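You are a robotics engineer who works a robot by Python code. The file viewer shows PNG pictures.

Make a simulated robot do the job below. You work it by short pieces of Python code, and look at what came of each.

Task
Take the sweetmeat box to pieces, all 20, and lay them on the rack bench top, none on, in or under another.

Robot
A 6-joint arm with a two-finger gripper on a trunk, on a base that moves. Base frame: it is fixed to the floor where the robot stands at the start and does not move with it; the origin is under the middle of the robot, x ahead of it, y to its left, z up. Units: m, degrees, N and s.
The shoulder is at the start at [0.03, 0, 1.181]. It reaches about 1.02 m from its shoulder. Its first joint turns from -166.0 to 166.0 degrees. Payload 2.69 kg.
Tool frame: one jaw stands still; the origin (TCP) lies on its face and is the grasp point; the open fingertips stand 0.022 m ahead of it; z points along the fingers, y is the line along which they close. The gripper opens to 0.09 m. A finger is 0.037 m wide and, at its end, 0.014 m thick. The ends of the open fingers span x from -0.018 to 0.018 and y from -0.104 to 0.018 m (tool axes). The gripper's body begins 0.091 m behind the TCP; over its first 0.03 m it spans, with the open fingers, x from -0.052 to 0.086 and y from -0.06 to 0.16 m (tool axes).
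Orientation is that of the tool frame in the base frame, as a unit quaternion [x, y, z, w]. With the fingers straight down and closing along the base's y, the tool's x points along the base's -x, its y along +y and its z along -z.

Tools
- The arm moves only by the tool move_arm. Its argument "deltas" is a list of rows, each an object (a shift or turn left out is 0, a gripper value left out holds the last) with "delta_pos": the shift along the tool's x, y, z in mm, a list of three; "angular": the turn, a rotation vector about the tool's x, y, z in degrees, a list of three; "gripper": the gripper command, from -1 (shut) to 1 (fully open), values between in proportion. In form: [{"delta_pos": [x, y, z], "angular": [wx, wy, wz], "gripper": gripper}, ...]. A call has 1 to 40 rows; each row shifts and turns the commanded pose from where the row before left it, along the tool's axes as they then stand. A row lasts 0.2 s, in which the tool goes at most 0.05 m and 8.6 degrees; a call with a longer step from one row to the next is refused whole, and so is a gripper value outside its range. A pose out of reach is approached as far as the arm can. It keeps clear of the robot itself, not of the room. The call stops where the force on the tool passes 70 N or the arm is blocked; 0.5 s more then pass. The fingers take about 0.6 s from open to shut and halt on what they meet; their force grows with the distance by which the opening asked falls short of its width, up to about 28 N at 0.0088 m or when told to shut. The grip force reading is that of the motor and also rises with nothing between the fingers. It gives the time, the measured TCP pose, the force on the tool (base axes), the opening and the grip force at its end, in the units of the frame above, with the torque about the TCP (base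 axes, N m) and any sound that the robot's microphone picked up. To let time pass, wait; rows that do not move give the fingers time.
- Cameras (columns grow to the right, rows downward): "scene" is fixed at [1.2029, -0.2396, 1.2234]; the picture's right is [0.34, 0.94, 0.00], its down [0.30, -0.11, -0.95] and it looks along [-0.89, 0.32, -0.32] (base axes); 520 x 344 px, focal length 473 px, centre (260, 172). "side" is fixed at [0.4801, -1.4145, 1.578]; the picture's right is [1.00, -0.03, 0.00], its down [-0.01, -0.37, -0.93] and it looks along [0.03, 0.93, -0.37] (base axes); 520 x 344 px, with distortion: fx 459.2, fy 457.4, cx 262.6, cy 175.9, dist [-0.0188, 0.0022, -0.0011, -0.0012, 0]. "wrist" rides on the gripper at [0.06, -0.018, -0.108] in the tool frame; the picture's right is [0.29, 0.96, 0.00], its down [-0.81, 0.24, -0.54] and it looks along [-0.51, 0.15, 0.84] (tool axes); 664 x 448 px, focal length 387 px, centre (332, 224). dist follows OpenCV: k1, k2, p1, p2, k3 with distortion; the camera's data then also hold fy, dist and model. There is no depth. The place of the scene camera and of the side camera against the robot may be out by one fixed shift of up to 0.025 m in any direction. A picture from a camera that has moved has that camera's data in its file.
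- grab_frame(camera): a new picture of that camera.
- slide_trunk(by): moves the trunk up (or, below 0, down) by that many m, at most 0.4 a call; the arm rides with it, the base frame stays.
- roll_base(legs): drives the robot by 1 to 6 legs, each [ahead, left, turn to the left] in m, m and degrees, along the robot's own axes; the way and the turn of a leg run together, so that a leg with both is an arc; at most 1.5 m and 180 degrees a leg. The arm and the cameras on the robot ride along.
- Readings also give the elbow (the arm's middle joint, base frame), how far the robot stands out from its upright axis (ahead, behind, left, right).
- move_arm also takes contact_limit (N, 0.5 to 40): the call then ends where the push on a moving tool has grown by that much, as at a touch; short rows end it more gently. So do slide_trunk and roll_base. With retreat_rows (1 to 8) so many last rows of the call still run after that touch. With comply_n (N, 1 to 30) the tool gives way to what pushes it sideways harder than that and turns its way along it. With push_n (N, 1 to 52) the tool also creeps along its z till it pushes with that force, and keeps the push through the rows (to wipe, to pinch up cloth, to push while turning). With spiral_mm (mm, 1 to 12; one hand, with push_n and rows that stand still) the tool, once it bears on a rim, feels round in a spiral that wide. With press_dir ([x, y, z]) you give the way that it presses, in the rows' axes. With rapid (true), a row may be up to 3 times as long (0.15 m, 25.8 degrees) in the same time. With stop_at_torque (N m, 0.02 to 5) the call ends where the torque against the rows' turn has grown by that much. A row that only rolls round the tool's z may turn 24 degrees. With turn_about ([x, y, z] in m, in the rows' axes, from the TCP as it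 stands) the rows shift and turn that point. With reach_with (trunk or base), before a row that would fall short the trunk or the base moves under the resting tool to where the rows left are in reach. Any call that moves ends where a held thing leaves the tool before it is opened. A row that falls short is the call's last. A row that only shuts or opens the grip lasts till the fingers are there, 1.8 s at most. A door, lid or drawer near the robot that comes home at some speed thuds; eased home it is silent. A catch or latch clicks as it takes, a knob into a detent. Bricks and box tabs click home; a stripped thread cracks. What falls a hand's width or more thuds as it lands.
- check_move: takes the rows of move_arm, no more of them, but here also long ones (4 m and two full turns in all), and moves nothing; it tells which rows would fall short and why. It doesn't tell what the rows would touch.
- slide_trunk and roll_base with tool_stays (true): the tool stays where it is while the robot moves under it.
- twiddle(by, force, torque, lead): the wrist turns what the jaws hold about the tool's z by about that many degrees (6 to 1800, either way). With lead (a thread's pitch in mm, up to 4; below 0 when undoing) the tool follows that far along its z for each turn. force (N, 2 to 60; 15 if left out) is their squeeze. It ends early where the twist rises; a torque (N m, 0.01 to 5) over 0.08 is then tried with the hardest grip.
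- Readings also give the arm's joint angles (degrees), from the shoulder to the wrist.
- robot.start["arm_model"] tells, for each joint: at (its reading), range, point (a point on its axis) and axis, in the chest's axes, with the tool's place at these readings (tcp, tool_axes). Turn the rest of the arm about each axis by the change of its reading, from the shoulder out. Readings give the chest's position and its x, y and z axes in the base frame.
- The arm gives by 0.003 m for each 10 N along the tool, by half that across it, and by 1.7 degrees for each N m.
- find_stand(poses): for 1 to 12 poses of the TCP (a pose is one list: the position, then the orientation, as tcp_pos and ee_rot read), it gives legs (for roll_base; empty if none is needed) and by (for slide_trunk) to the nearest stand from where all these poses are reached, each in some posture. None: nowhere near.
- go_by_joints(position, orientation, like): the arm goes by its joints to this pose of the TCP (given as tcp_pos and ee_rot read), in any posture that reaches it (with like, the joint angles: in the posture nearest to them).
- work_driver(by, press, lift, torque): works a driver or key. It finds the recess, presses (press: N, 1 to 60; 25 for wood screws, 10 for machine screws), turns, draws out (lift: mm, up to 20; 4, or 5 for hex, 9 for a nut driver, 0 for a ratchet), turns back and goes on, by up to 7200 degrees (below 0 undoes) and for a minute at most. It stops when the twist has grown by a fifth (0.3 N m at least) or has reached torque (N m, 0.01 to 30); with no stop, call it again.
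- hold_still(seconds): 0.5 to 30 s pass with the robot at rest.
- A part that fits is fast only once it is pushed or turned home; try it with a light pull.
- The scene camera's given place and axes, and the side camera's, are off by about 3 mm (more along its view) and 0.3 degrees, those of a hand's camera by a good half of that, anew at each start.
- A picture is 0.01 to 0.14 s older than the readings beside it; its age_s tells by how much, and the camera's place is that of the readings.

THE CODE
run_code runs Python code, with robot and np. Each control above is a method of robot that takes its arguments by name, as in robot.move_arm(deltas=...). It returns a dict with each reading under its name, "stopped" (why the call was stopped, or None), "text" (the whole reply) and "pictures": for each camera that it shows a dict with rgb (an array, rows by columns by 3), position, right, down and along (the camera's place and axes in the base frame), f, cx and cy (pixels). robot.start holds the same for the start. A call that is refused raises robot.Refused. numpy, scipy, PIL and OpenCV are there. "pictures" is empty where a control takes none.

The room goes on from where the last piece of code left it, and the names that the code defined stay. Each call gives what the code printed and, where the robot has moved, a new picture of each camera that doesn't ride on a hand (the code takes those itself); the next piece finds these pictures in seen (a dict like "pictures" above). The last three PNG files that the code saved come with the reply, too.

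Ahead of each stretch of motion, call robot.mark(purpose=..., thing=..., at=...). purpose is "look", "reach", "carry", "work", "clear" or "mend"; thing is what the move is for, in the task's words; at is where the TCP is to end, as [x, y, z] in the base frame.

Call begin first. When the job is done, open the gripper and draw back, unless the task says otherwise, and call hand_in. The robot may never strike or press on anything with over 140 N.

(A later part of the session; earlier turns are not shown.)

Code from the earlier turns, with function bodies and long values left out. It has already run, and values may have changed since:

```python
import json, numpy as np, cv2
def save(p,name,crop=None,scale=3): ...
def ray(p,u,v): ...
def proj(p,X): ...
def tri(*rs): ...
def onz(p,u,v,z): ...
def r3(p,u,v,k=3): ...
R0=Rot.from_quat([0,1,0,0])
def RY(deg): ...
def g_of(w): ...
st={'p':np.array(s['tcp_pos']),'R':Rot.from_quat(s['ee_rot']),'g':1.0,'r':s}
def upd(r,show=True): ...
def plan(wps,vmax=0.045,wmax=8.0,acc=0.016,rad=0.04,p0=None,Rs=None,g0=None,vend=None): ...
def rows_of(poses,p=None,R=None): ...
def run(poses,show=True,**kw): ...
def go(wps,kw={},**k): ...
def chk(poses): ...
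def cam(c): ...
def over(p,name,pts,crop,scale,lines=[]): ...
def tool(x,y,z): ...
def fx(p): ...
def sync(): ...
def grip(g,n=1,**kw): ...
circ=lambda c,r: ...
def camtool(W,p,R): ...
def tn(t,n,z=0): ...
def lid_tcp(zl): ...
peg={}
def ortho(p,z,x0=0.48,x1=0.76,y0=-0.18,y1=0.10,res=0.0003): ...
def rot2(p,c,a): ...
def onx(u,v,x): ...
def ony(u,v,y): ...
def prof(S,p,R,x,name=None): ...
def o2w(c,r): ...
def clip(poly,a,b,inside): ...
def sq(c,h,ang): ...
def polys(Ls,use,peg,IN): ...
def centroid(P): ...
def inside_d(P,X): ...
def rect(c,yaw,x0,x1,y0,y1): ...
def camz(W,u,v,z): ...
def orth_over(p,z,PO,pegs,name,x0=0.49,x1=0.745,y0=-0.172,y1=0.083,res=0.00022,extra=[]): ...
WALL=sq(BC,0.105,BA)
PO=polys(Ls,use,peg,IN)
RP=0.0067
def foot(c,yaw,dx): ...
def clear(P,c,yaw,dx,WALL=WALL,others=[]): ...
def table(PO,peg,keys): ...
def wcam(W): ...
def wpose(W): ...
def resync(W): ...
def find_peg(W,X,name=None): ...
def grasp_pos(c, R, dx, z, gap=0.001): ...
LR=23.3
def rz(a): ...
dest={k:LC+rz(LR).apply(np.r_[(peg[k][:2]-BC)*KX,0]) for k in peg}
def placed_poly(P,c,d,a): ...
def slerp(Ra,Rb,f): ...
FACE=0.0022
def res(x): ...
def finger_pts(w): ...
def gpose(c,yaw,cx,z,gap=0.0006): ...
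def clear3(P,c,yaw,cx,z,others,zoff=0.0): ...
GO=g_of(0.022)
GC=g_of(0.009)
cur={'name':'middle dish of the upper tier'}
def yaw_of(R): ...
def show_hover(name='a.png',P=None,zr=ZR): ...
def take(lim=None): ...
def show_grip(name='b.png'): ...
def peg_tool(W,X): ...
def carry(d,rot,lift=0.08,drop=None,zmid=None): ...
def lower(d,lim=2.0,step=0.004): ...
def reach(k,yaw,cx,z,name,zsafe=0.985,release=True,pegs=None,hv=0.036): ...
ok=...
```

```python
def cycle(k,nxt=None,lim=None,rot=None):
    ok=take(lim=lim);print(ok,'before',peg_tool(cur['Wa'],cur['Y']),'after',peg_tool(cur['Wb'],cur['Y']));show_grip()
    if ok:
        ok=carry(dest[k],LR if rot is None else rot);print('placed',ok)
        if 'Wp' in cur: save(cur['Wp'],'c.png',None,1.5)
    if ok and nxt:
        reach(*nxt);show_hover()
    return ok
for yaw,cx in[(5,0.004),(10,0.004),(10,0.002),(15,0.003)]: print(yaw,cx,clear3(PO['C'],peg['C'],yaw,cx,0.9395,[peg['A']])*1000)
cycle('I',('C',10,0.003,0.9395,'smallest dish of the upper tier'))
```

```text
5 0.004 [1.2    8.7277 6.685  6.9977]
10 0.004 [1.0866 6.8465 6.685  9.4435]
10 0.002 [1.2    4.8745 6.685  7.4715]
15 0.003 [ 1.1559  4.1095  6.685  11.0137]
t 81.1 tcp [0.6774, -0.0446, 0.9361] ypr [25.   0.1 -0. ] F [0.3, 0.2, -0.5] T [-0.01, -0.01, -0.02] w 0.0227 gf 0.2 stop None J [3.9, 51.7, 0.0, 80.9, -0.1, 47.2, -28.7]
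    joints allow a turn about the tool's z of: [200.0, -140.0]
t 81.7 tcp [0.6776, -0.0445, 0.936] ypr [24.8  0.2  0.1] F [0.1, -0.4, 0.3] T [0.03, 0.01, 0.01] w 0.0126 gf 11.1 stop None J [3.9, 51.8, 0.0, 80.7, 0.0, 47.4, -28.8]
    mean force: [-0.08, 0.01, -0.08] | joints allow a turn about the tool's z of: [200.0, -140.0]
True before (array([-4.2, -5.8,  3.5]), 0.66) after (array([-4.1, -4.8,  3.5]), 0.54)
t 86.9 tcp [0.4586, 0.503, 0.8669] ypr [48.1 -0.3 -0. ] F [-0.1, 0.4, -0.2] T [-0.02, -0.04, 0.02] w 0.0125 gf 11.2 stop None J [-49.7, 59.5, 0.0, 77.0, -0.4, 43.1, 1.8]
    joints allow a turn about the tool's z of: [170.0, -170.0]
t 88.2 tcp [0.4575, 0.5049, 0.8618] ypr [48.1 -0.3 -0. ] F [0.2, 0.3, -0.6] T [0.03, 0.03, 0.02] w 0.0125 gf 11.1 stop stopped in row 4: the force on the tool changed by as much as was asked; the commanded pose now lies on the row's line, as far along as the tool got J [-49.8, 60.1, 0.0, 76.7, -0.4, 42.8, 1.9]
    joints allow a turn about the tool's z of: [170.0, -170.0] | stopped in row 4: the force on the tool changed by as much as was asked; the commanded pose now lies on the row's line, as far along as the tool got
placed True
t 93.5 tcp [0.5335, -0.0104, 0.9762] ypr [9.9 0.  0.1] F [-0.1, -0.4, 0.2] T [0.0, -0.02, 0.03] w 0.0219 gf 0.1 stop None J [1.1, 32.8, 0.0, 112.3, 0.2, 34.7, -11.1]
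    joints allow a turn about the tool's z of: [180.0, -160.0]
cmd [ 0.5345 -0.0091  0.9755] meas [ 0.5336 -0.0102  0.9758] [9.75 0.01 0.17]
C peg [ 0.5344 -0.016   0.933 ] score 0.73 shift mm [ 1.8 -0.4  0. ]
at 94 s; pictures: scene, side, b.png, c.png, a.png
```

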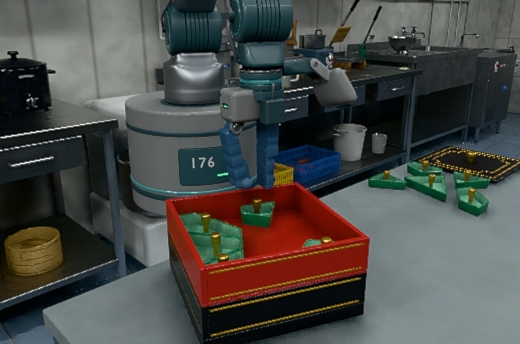

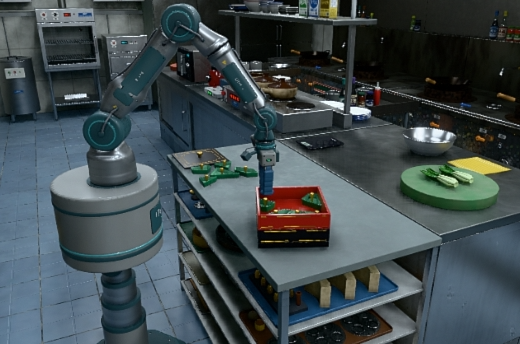

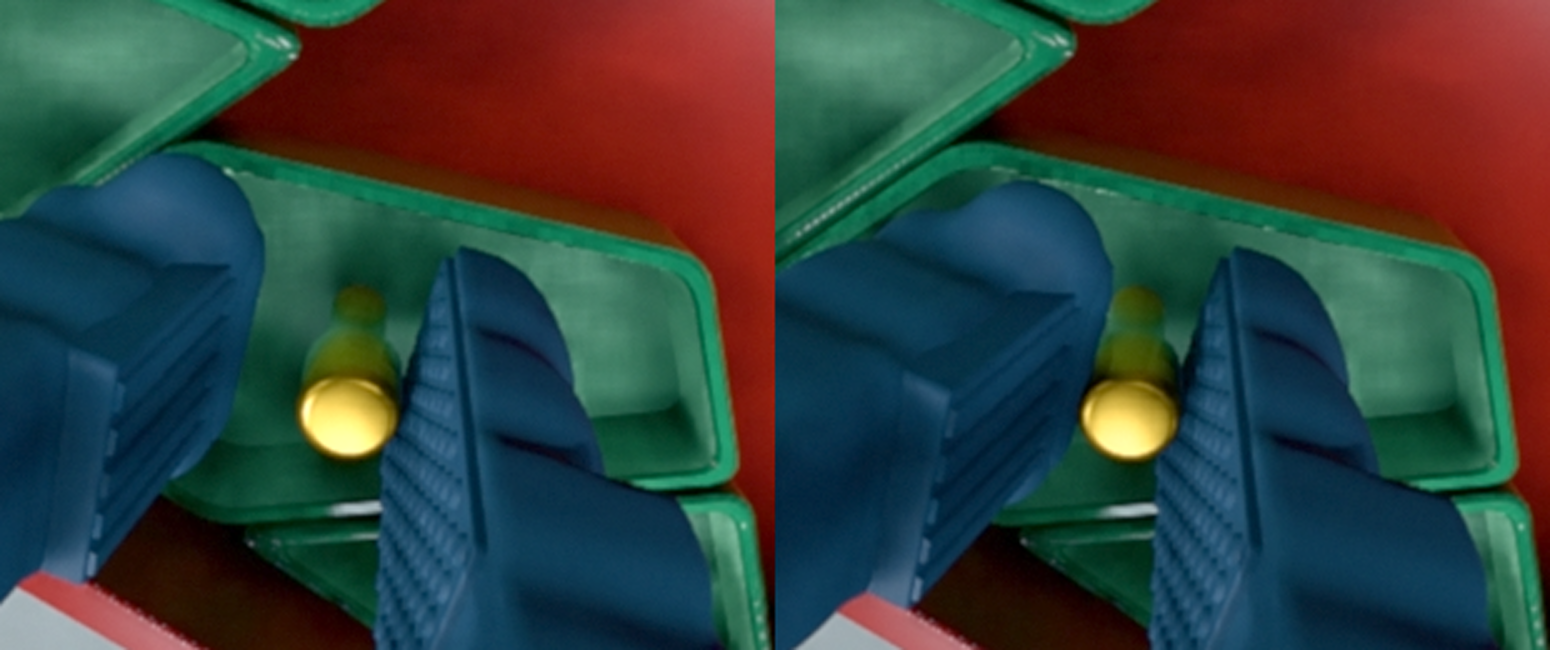

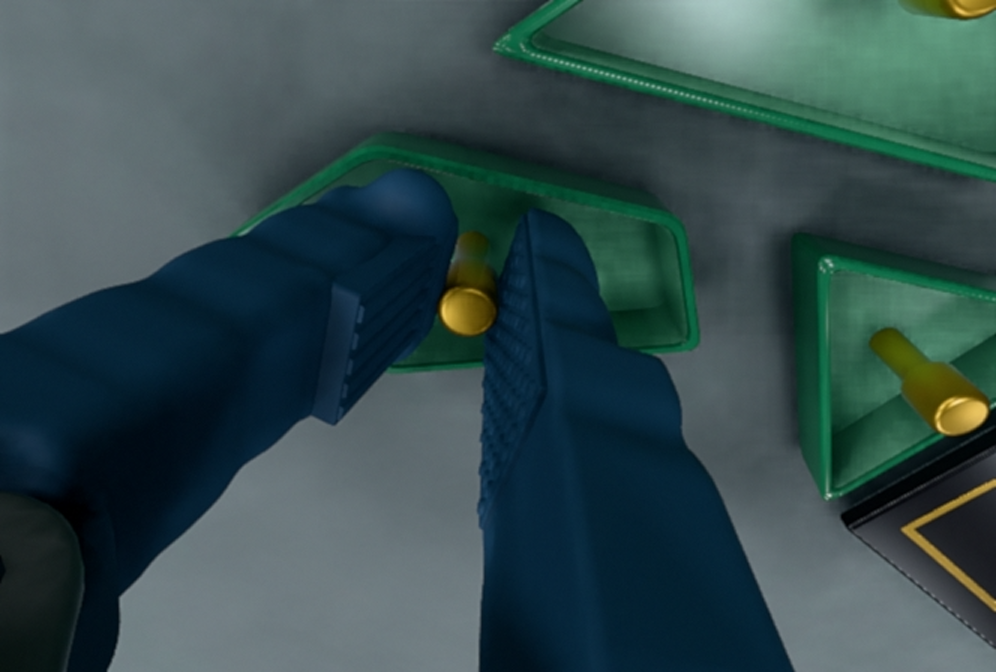

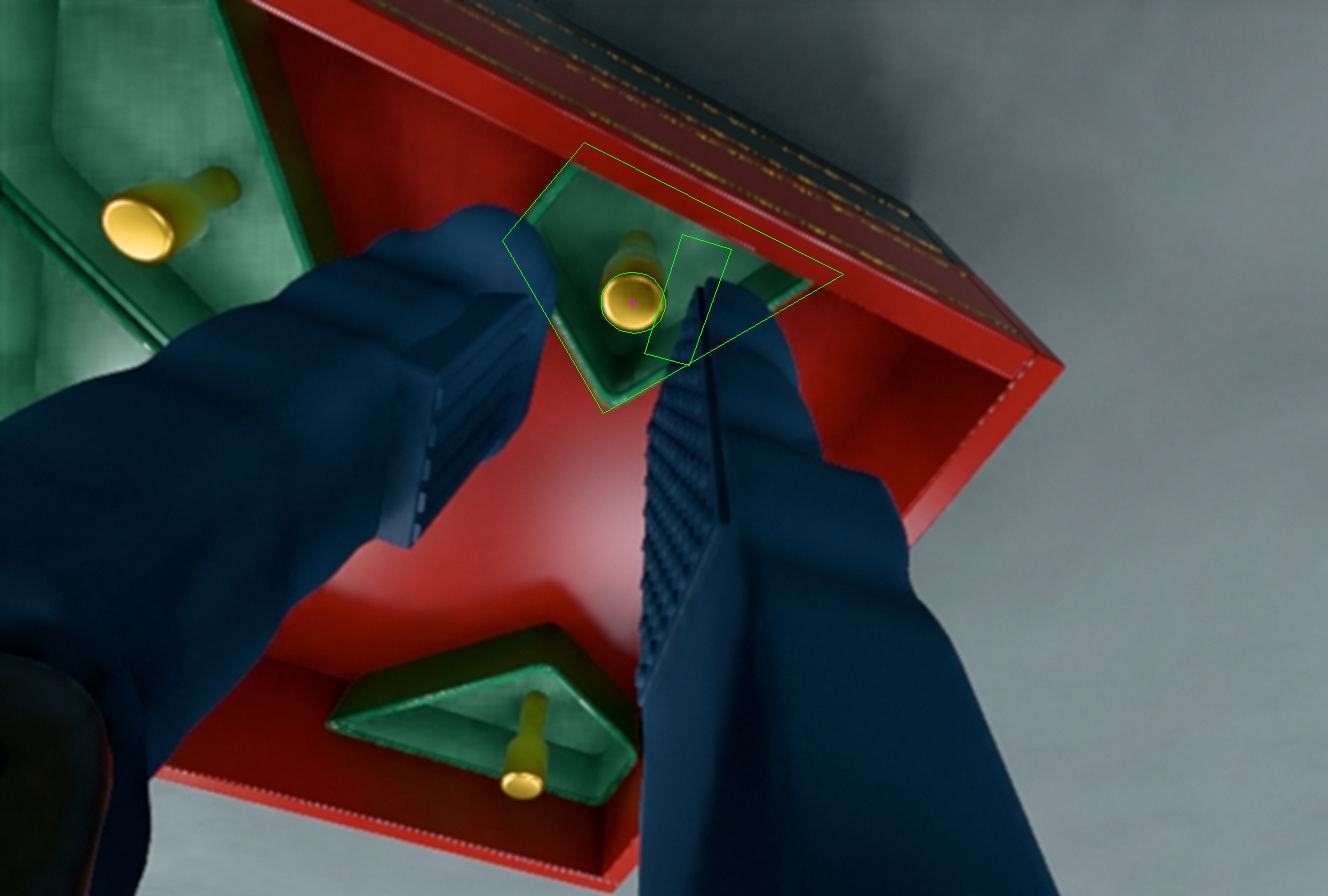

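```python
cur['cx']=0.0015
cycle('C',('J',-15,-0.003,0.9375,'far left corner dish of the upper tier'),lim=3)
```

```text
t 95.2 tcp [0.5339, -0.01, 0.9552] ypr [ 9.9 -0.1  0.1] F [0.7, 0.8, 0.9] T [-0.02, 0.01, 0.0] w 0.0219 gf 0.1 stop stopped in row 3: the force on the tool changed by as much as was asked; the commanded pose now lies on the row's line, as far along as the tool got J [1.2, 35.2, 0.0, 112.3, 0.2, 32.3, -11.2]
    joints allow a turn about the tool's z of: [180.0, -160.0] | stopped in row 3: the force on the tool changed by as much as was asked; the commanded pose now lies on the row's line, as far along as the tool got
False before (array([97.3, 92.8,  3.5]), 0.0) after (array([97.3, 92.8,  3.5]), 0.0)
at 95 s; pictures: scene, side, b.png
```

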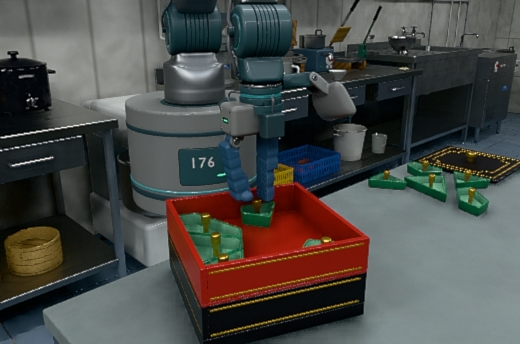

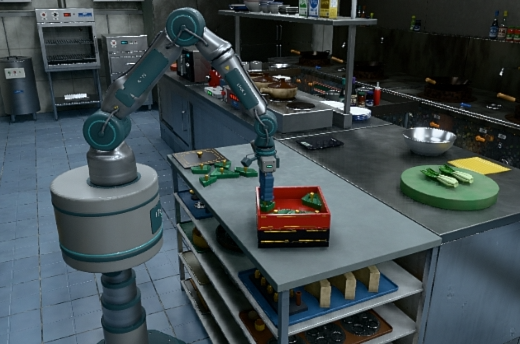

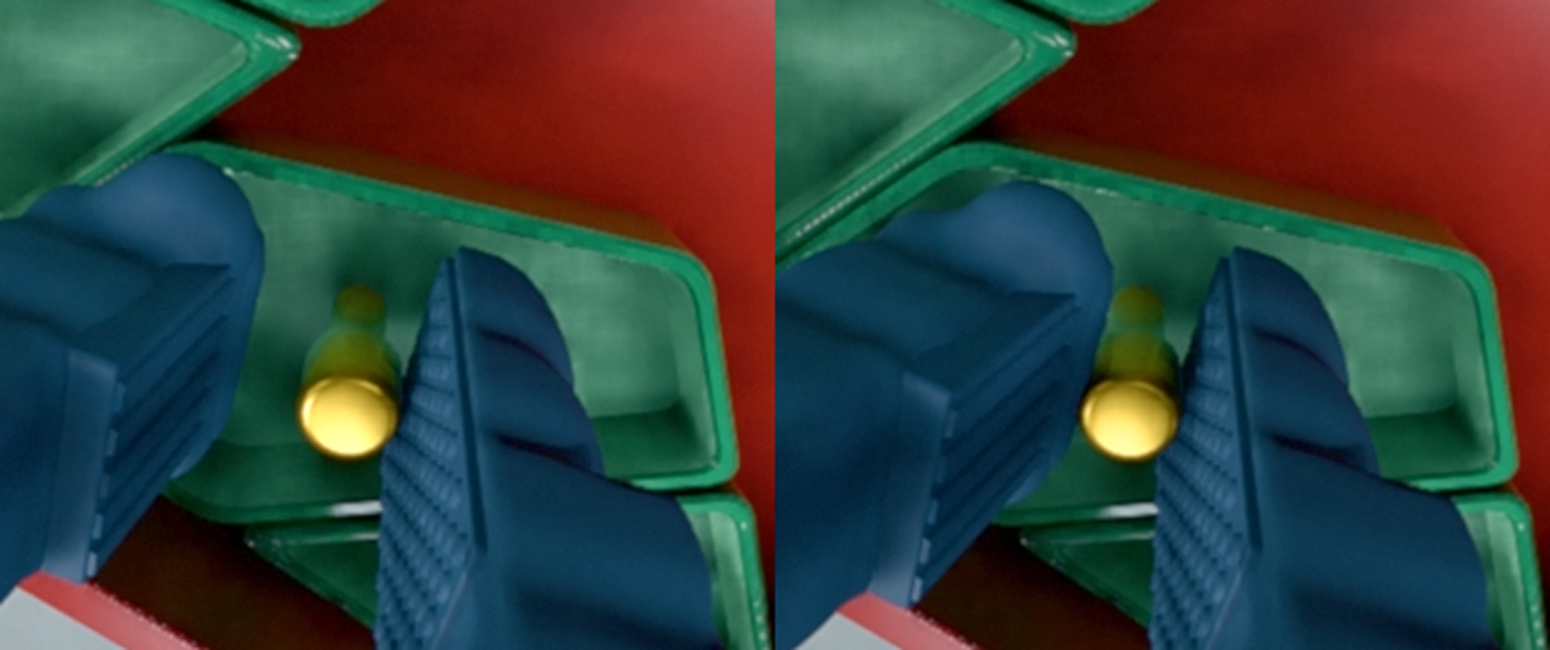

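```python
W=cam('wrist');p,Rw=wpose(W);print(p,st['mp'],peg_tool(W,cur['Y']))
Y,sc=find_peg(W,cur['Y']);print(Y)
over(W,'a.png',[Y],(150,20,520,320),4,[circ(Y,RP),[np.r_[q,0.9425] for q in list(WALL)+[WALL[0]]]])
save(cam('scene'),'b.png',(200,150,310,250),10)
save(cam('side'),'c.png',(240,160,320,230),12)
```

```text
[ 0.5335 -0.0116  0.956 ] [ 0.5339 -0.01    0.9552] (array([ 0.5, -4.8, 23. ]), 0.49)
[ 0.5337 -0.0163  0.933 ]
at 95 s; pictures: a.png, b.png, c.png
```

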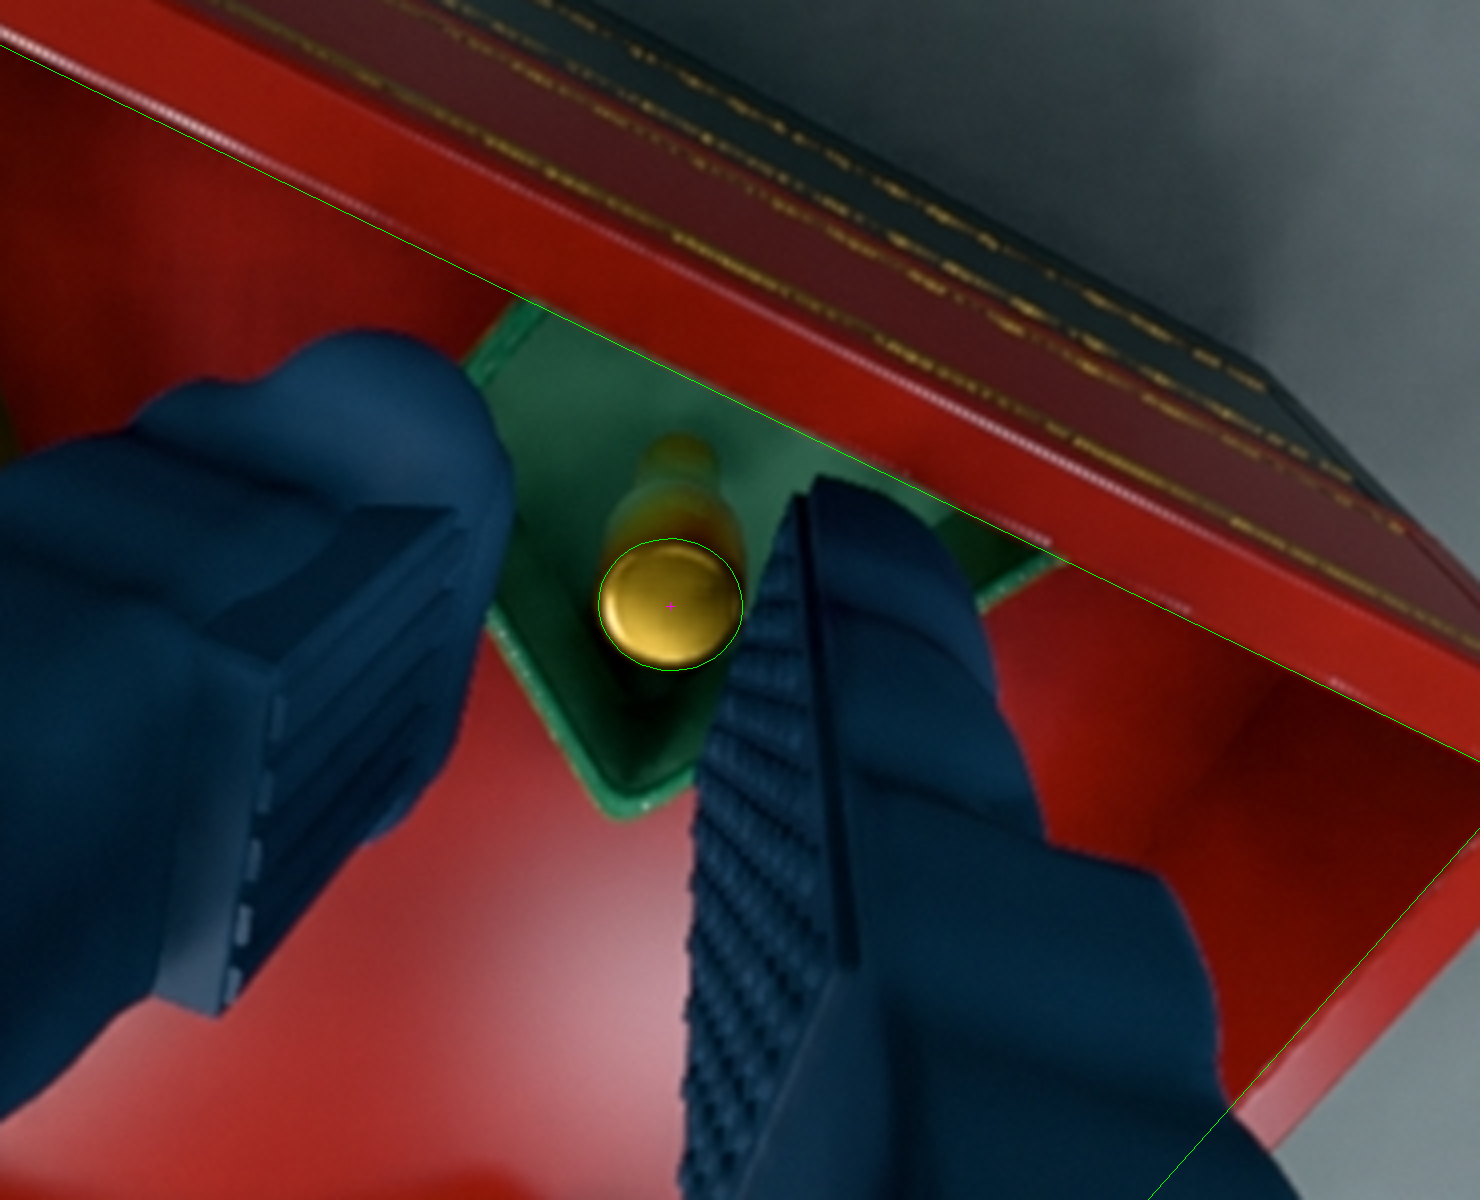

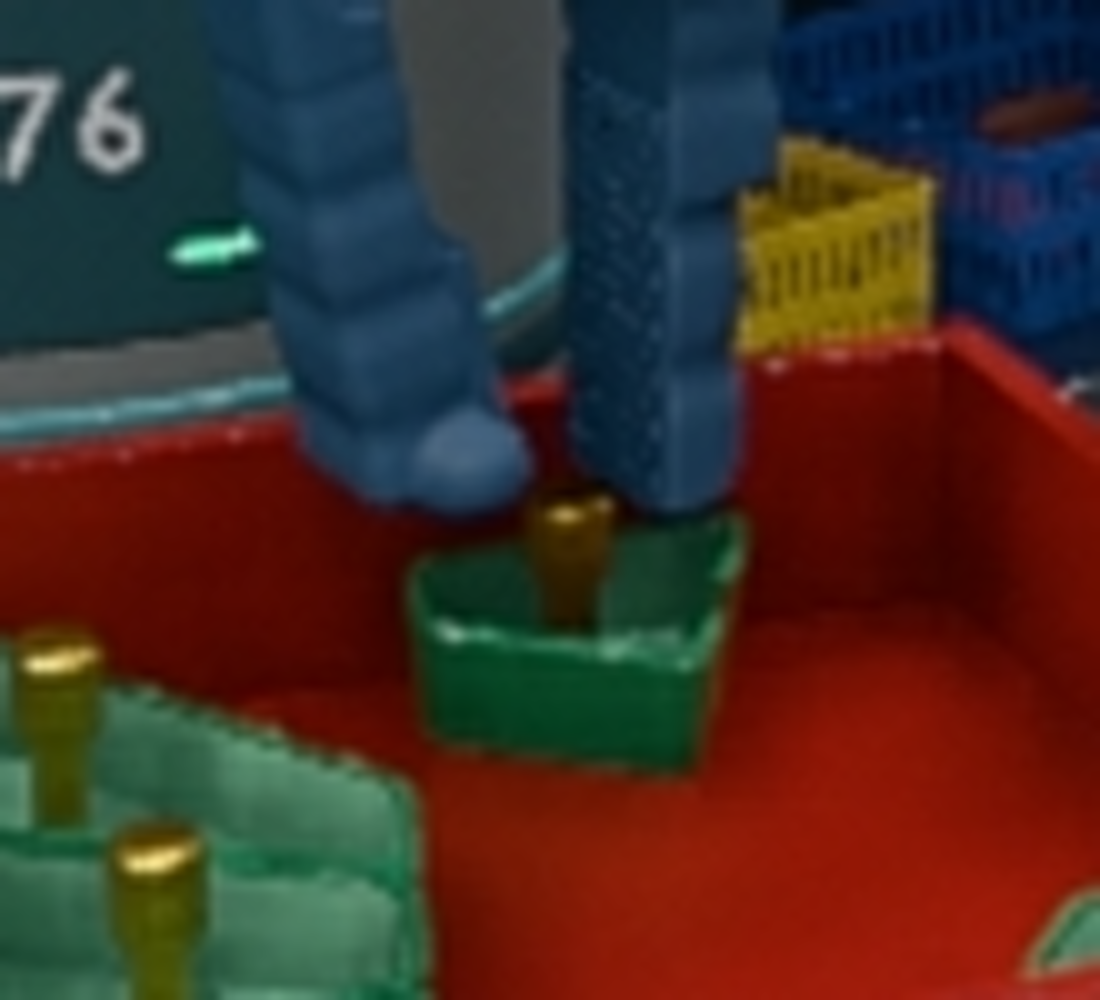

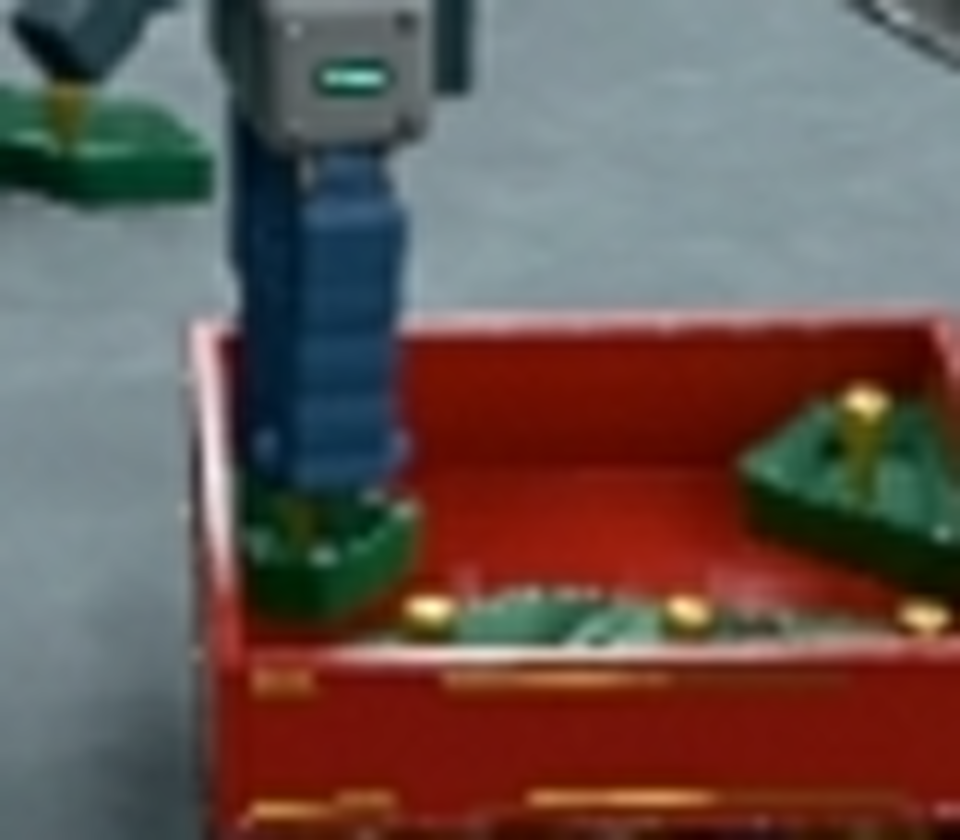

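```python
def gpose(c,yaw,cx,z,gap=0.0018):
    R=RY(yaw);return np.r_[c[:2],z]-R.apply([cx,FACE-RP-gap,0]),R
st['R']=RY(10);st['p']=(p+st['mp'])/2
Wc=wcam(W);cur['Y'],_=find_peg(Wc,cur['Y'])
gp,R=gpose(cur['Y'],10,cur['cx'],0.9395,0.002)
robot.mark(purpose='mend',thing=cur['name'],at=gp.tolist())
side_=np.r_[gp[:2],st['p'][2]+0.0005]
r=run([(side_,R,GO)]+[(side_+(gp-side_)*f,R,GO) for f in(0.2,0.5,0.8,1.0)],contact_limit=3)
if not r['stopped']:
    cur['Wa']=wcam(cam('wrist'));robot.mark(purpose='reach',thing=cur['name'],at=gp.tolist())
    r=grip(GC);cur['Wb']=wcam(cam('wrist'))
    print('before',peg_tool(cur['Wa'],cur['Y']),'after',peg_tool(cur['Wb'],cur['Y']));show_grip()
```

```text
t 96.5 tcp [0.5352, -0.0087, 0.9397] ypr [9.9 0.  0.1] F [0.8, -0.3, 0.9] T [0.02, 0.02, 0.0] w 0.0219 gf 0.1 stop None J [1.1, 37.1, 0.0, 112.2, 0.2, 30.6, -11.0]
    joints allow a turn about the tool's z of: [180.0, -160.0]
t 97.3 tcp [0.5352, -0.0086, 0.94] ypr [9.9 0.  0.2] F [0.4, -0.8, 1.3] T [0.05, 0.02, 0.0] w 0.0122 gf 8.8 stop None J [1.1, 37.1, 0.0, 112.1, 0.4, 30.7, -11.2]
    mean force: [0.12, -0.03, 0.41] | joints allow a turn about the tool's z of: [180.0, -160.0]
before (array([ 1.8, -6. ,  6.5]), 0.54) after (array([ 1.9, -4.7,  6.5]), 0.43)
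at 97 s; pictures: scene, side, b.png
```

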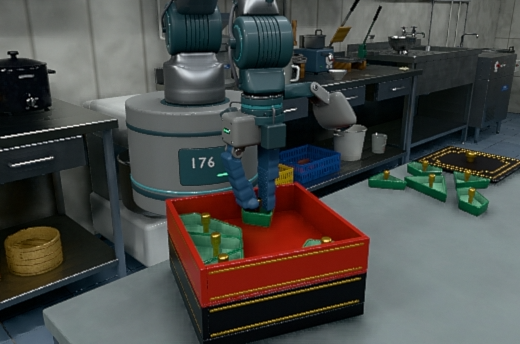

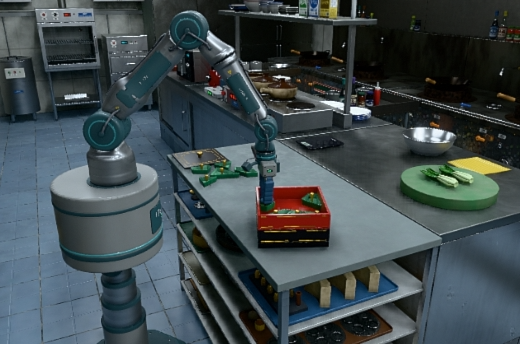

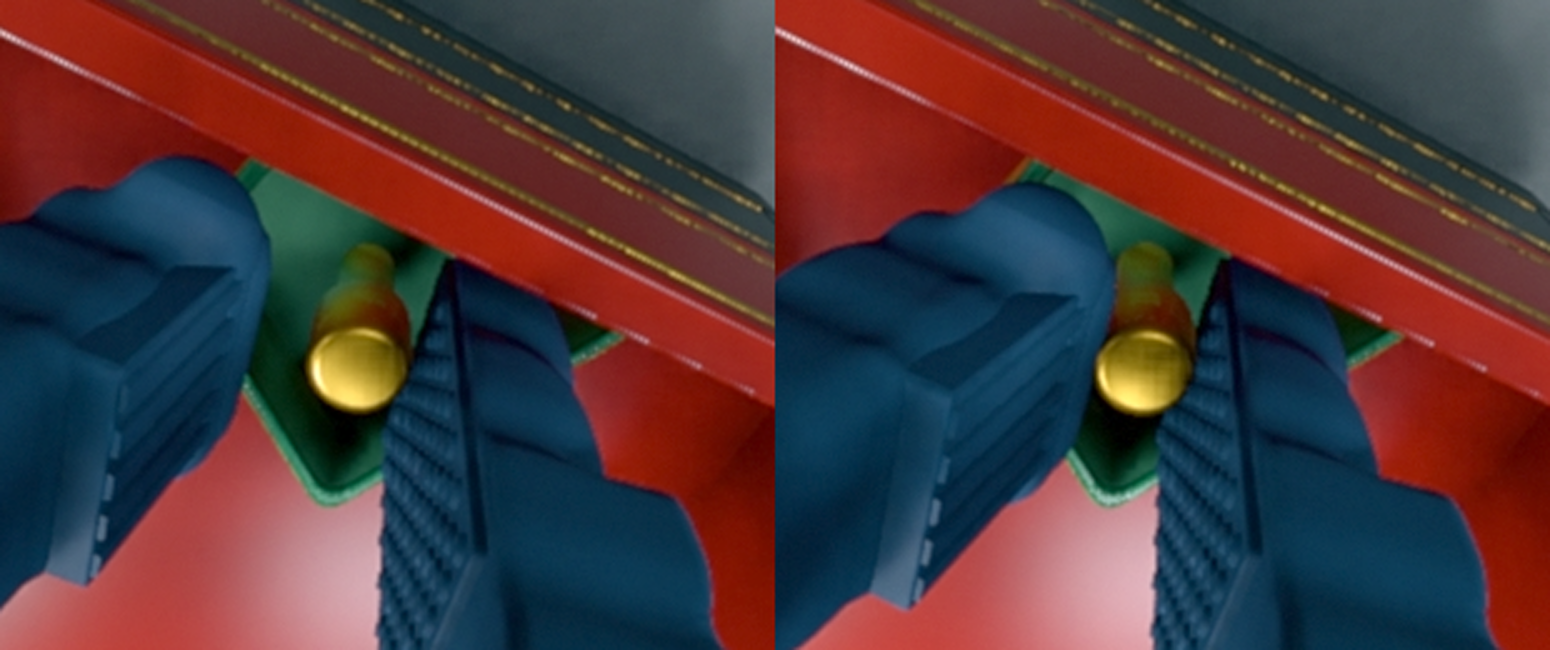

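```python
ok=carry(dest['C'],LR);print(ok)
save(cur['Wp'],'c.png',None,1.5)
if ok:
    reach('J',-15,-0.003,0.9375,'far left corner dish of the upper tier');show_hover()
```

```text
t 102.3 tcp [0.2621, 0.4661, 0.87] ypr [33.  -0.2  0.1] F [1.3, 0.1, 1.0] T [0.03, 0.0, 0.03] w 0.0122 gf 8.1 stop None J [-63.6, 46.6, 0.0, 108.1, -0.2, 25.0, 30.8]
    joints allow a turn about the tool's z of: [140.0, -200.0]
t 103.5 tcp [0.2622, 0.4673, 0.8654] ypr [33.  -0.1  0. ] F [-0.1, -0.2, -0.7] T [0.02, -0.01, 0.0] w 0.0122 gf 8.6 stop stopped in row 3: the force on the tool changed by as much as was asked; the commanded pose now lies on the row's line, as far along as the tool got J [-63.7, 47.2, 0.0, 108.0, -0.2, 24.5, 30.8]
    joints allow a turn about the tool's z of: [140.0, -200.0] | stopped in row 3: the force on the tool changed by as much as was asked; the commanded pose now lies on the row's line, as far along as the tool got
True
t 109.1 tcp [0.6963, 0.029, 0.9744] ypr [-15.2  -0.1  -0. ] F [-0.3, 0.5, 0.1] T [-0.01, -0.02, 0.01] w 0.0221 gf 0.1 stop None J [-2.5, 50.6, 0.0, 76.3, 0.0, 52.9, 17.7]
    joints allow a turn about the tool's z of: [150.0, -190.0]
cmd [0.695  0.0308 0.9735] meas [0.6958 0.0296 0.9742] [-15.18  -0.05   0.17]
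J peg [0.6987 0.0235 0.933 ] score 0.84 shift mm [2.7 0.5 0. ]
at 109 s; pictures: scene, side, c.png, a.png
```

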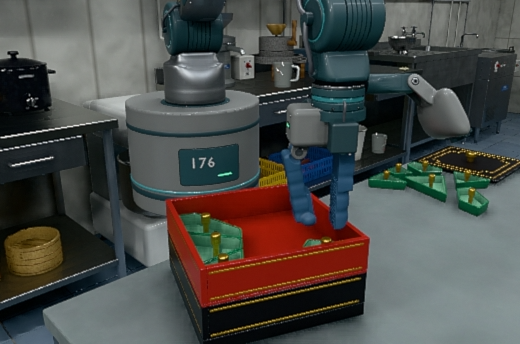

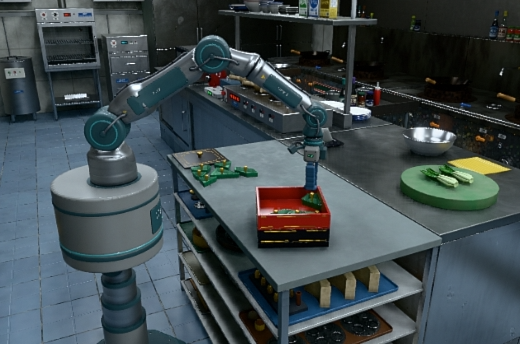

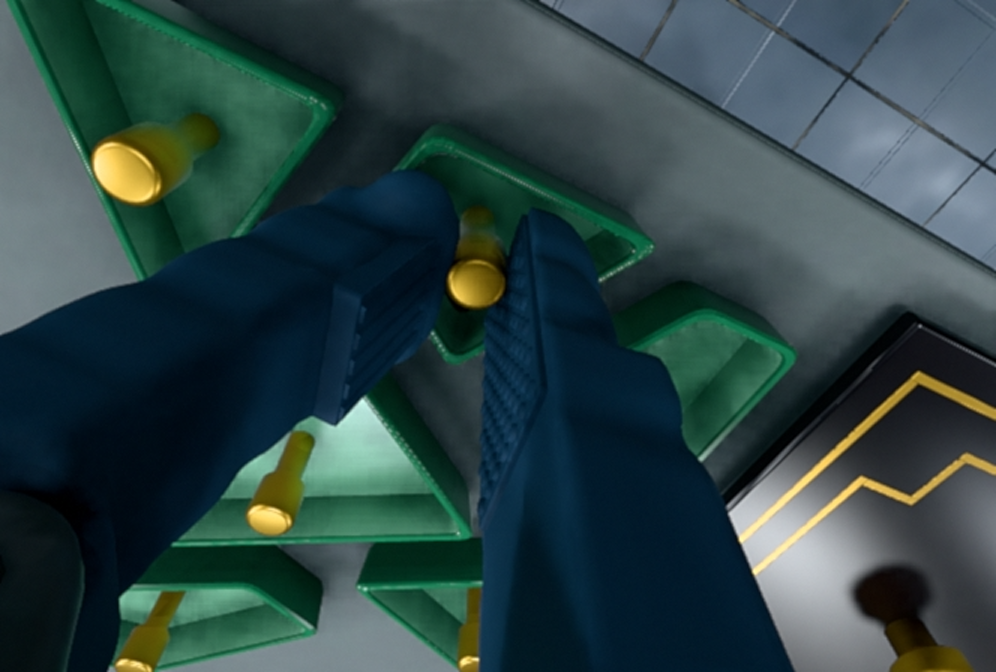

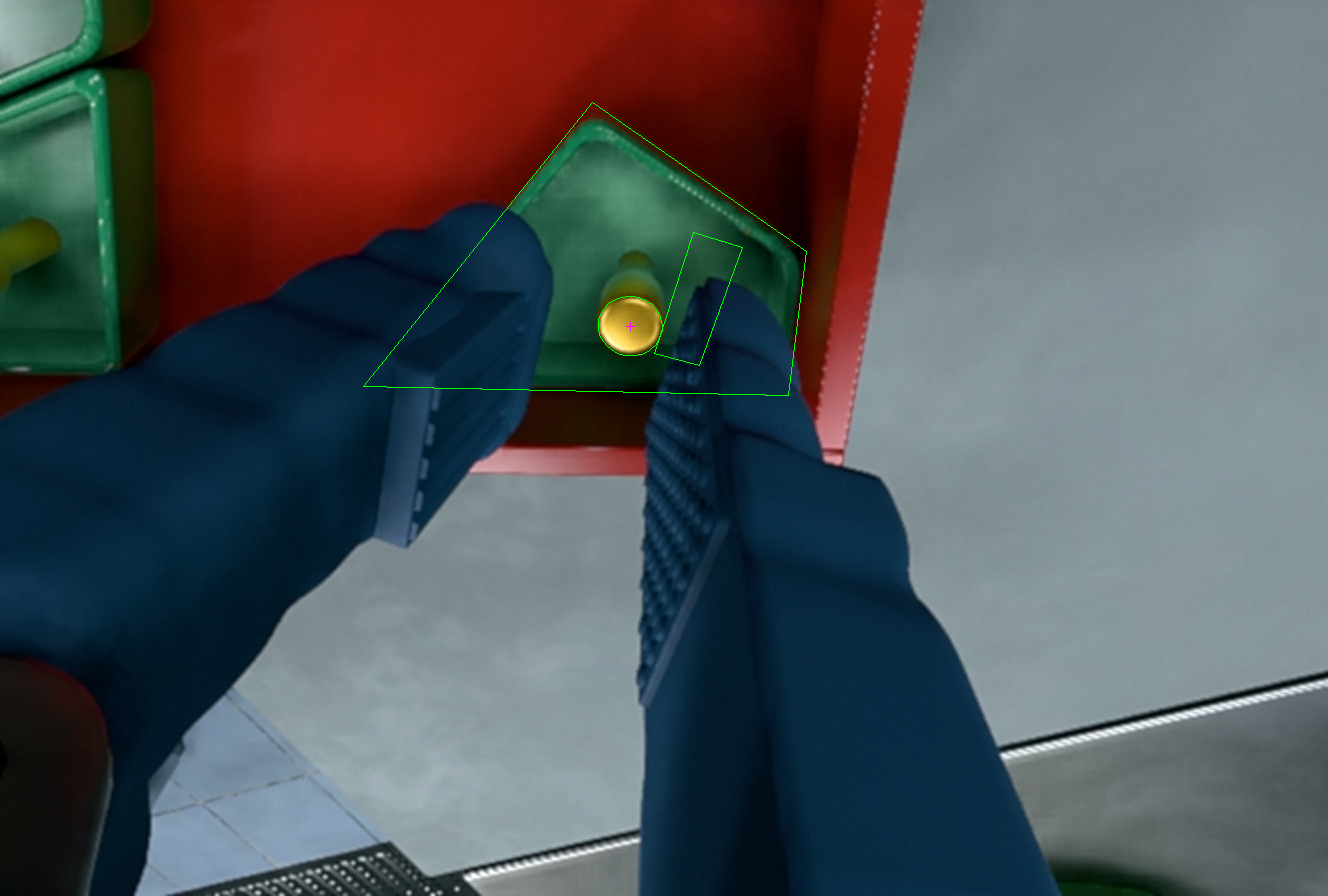

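```python
print('far wall inner/outer',onz(cur['W'],560/2,448/2,0.9425),onz(cur['W'],560/2,474/2,0.9425),'left wall',onz(cur['W'],850/2,200/2,0.9425),onz(cur['W'],885/2,200/2,0.9425))
cur['cx']=-0.004;cur['z']=0.938
cycle('J',('F',-70,0.0,0.937,'right side dish of the upper tier'),lim=4)
```

```text
far wall inner/outer [0.7233 0.009  0.9425] [0.7301 0.0087 0.9425] left wall [0.669  0.0631 0.9425] [0.6688 0.0693 0.9425]
t 110.8 tcp [0.6956, 0.0294, 0.9536] ypr [-15.2  -0.1  -0. ] F [-0.7, -0.8, 0.2] T [-0.02, -0.01, -0.01] w 0.0221 gf 0.0 stop stopped in row 3: the force on the tool changed by as much as was asked; the commanded pose now lies on the row's line, as far along as the tool got J [-2.5, 52.0, 0.0, 76.7, 0.0, 51.1, 17.7]
    joints allow a turn about the tool's z of: [150.0, -190.0] | stopped in row 3: the force on the tool changed by as much as was asked; the commanded pose now lies on the row's line, as far along as the tool got
False before (array([-168.2,    3.9,    6.5]), 0.29) after (array([-167.6,    3.8,    6.5]), 0.31)
at 111 s; pictures: scene, side, b.png
```

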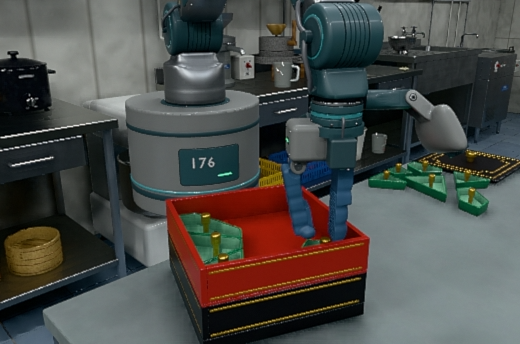

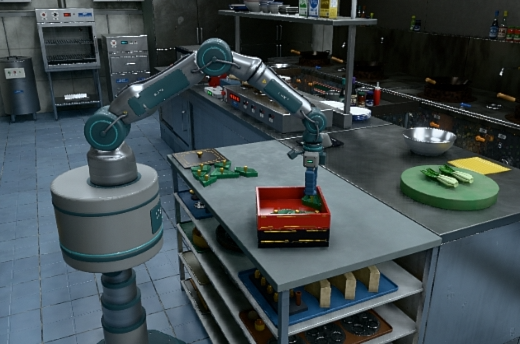

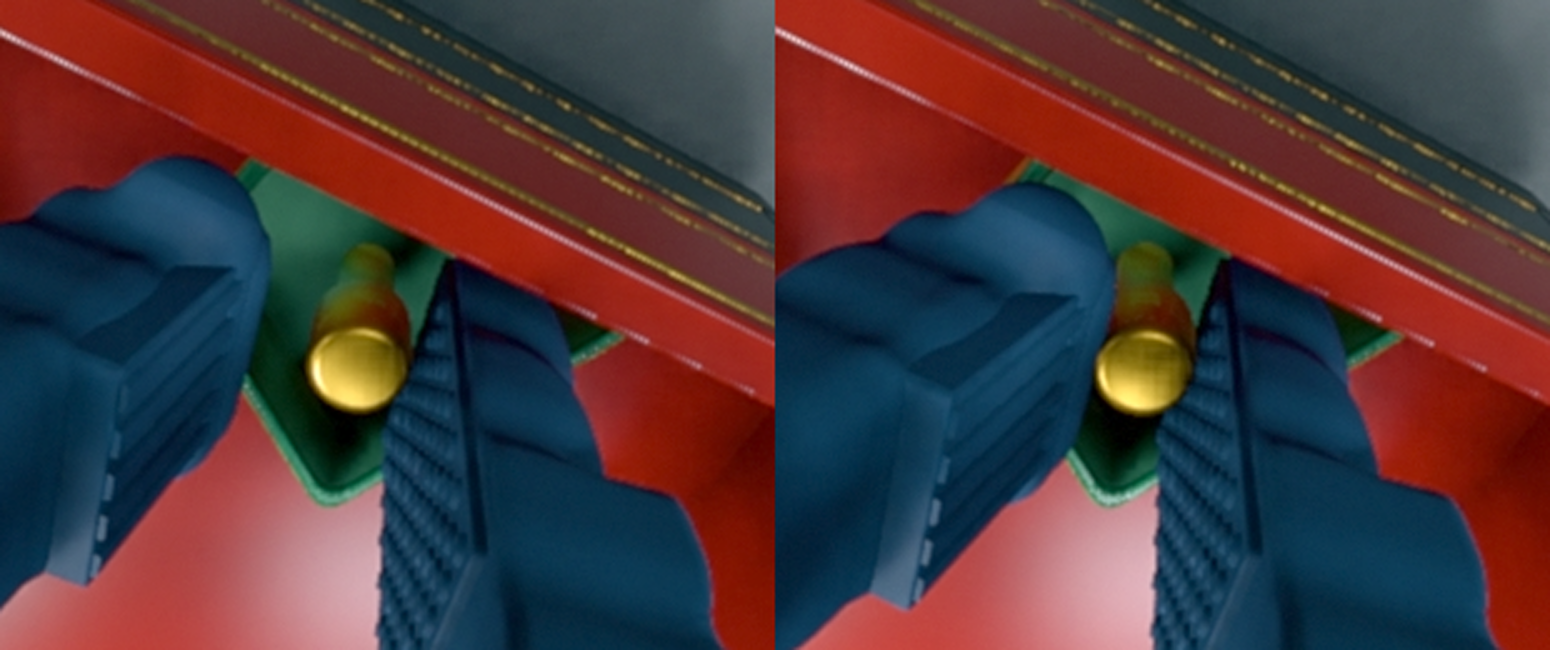

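```python
W=cam('wrist');p,Rw=wpose(W);print(p,st['mp'],peg_tool(W,cur['Y']),'hover',peg_tool(cur['W'],cur['Y']),gpose(cur['Y'],-15,cur['cx'],0.938)[0])
Y,sc=find_peg(W,cur['Y']);print(Y)
over(W,'a.png',[Y],(150,20,520,320),4,[circ(Y,RP)])
```

```text
[0.6942 0.0291 0.9556] [0.6956 0.0294 0.9536] (array([-5.6, -5.9, 22.6]), 0.65) hover (array([-4.4, -5.2, 41.2]), 0.84) [0.6965 0.0306 0.938 ]
[0.6981 0.022  0.933 ]
at 111 s; pictures: a.png
```

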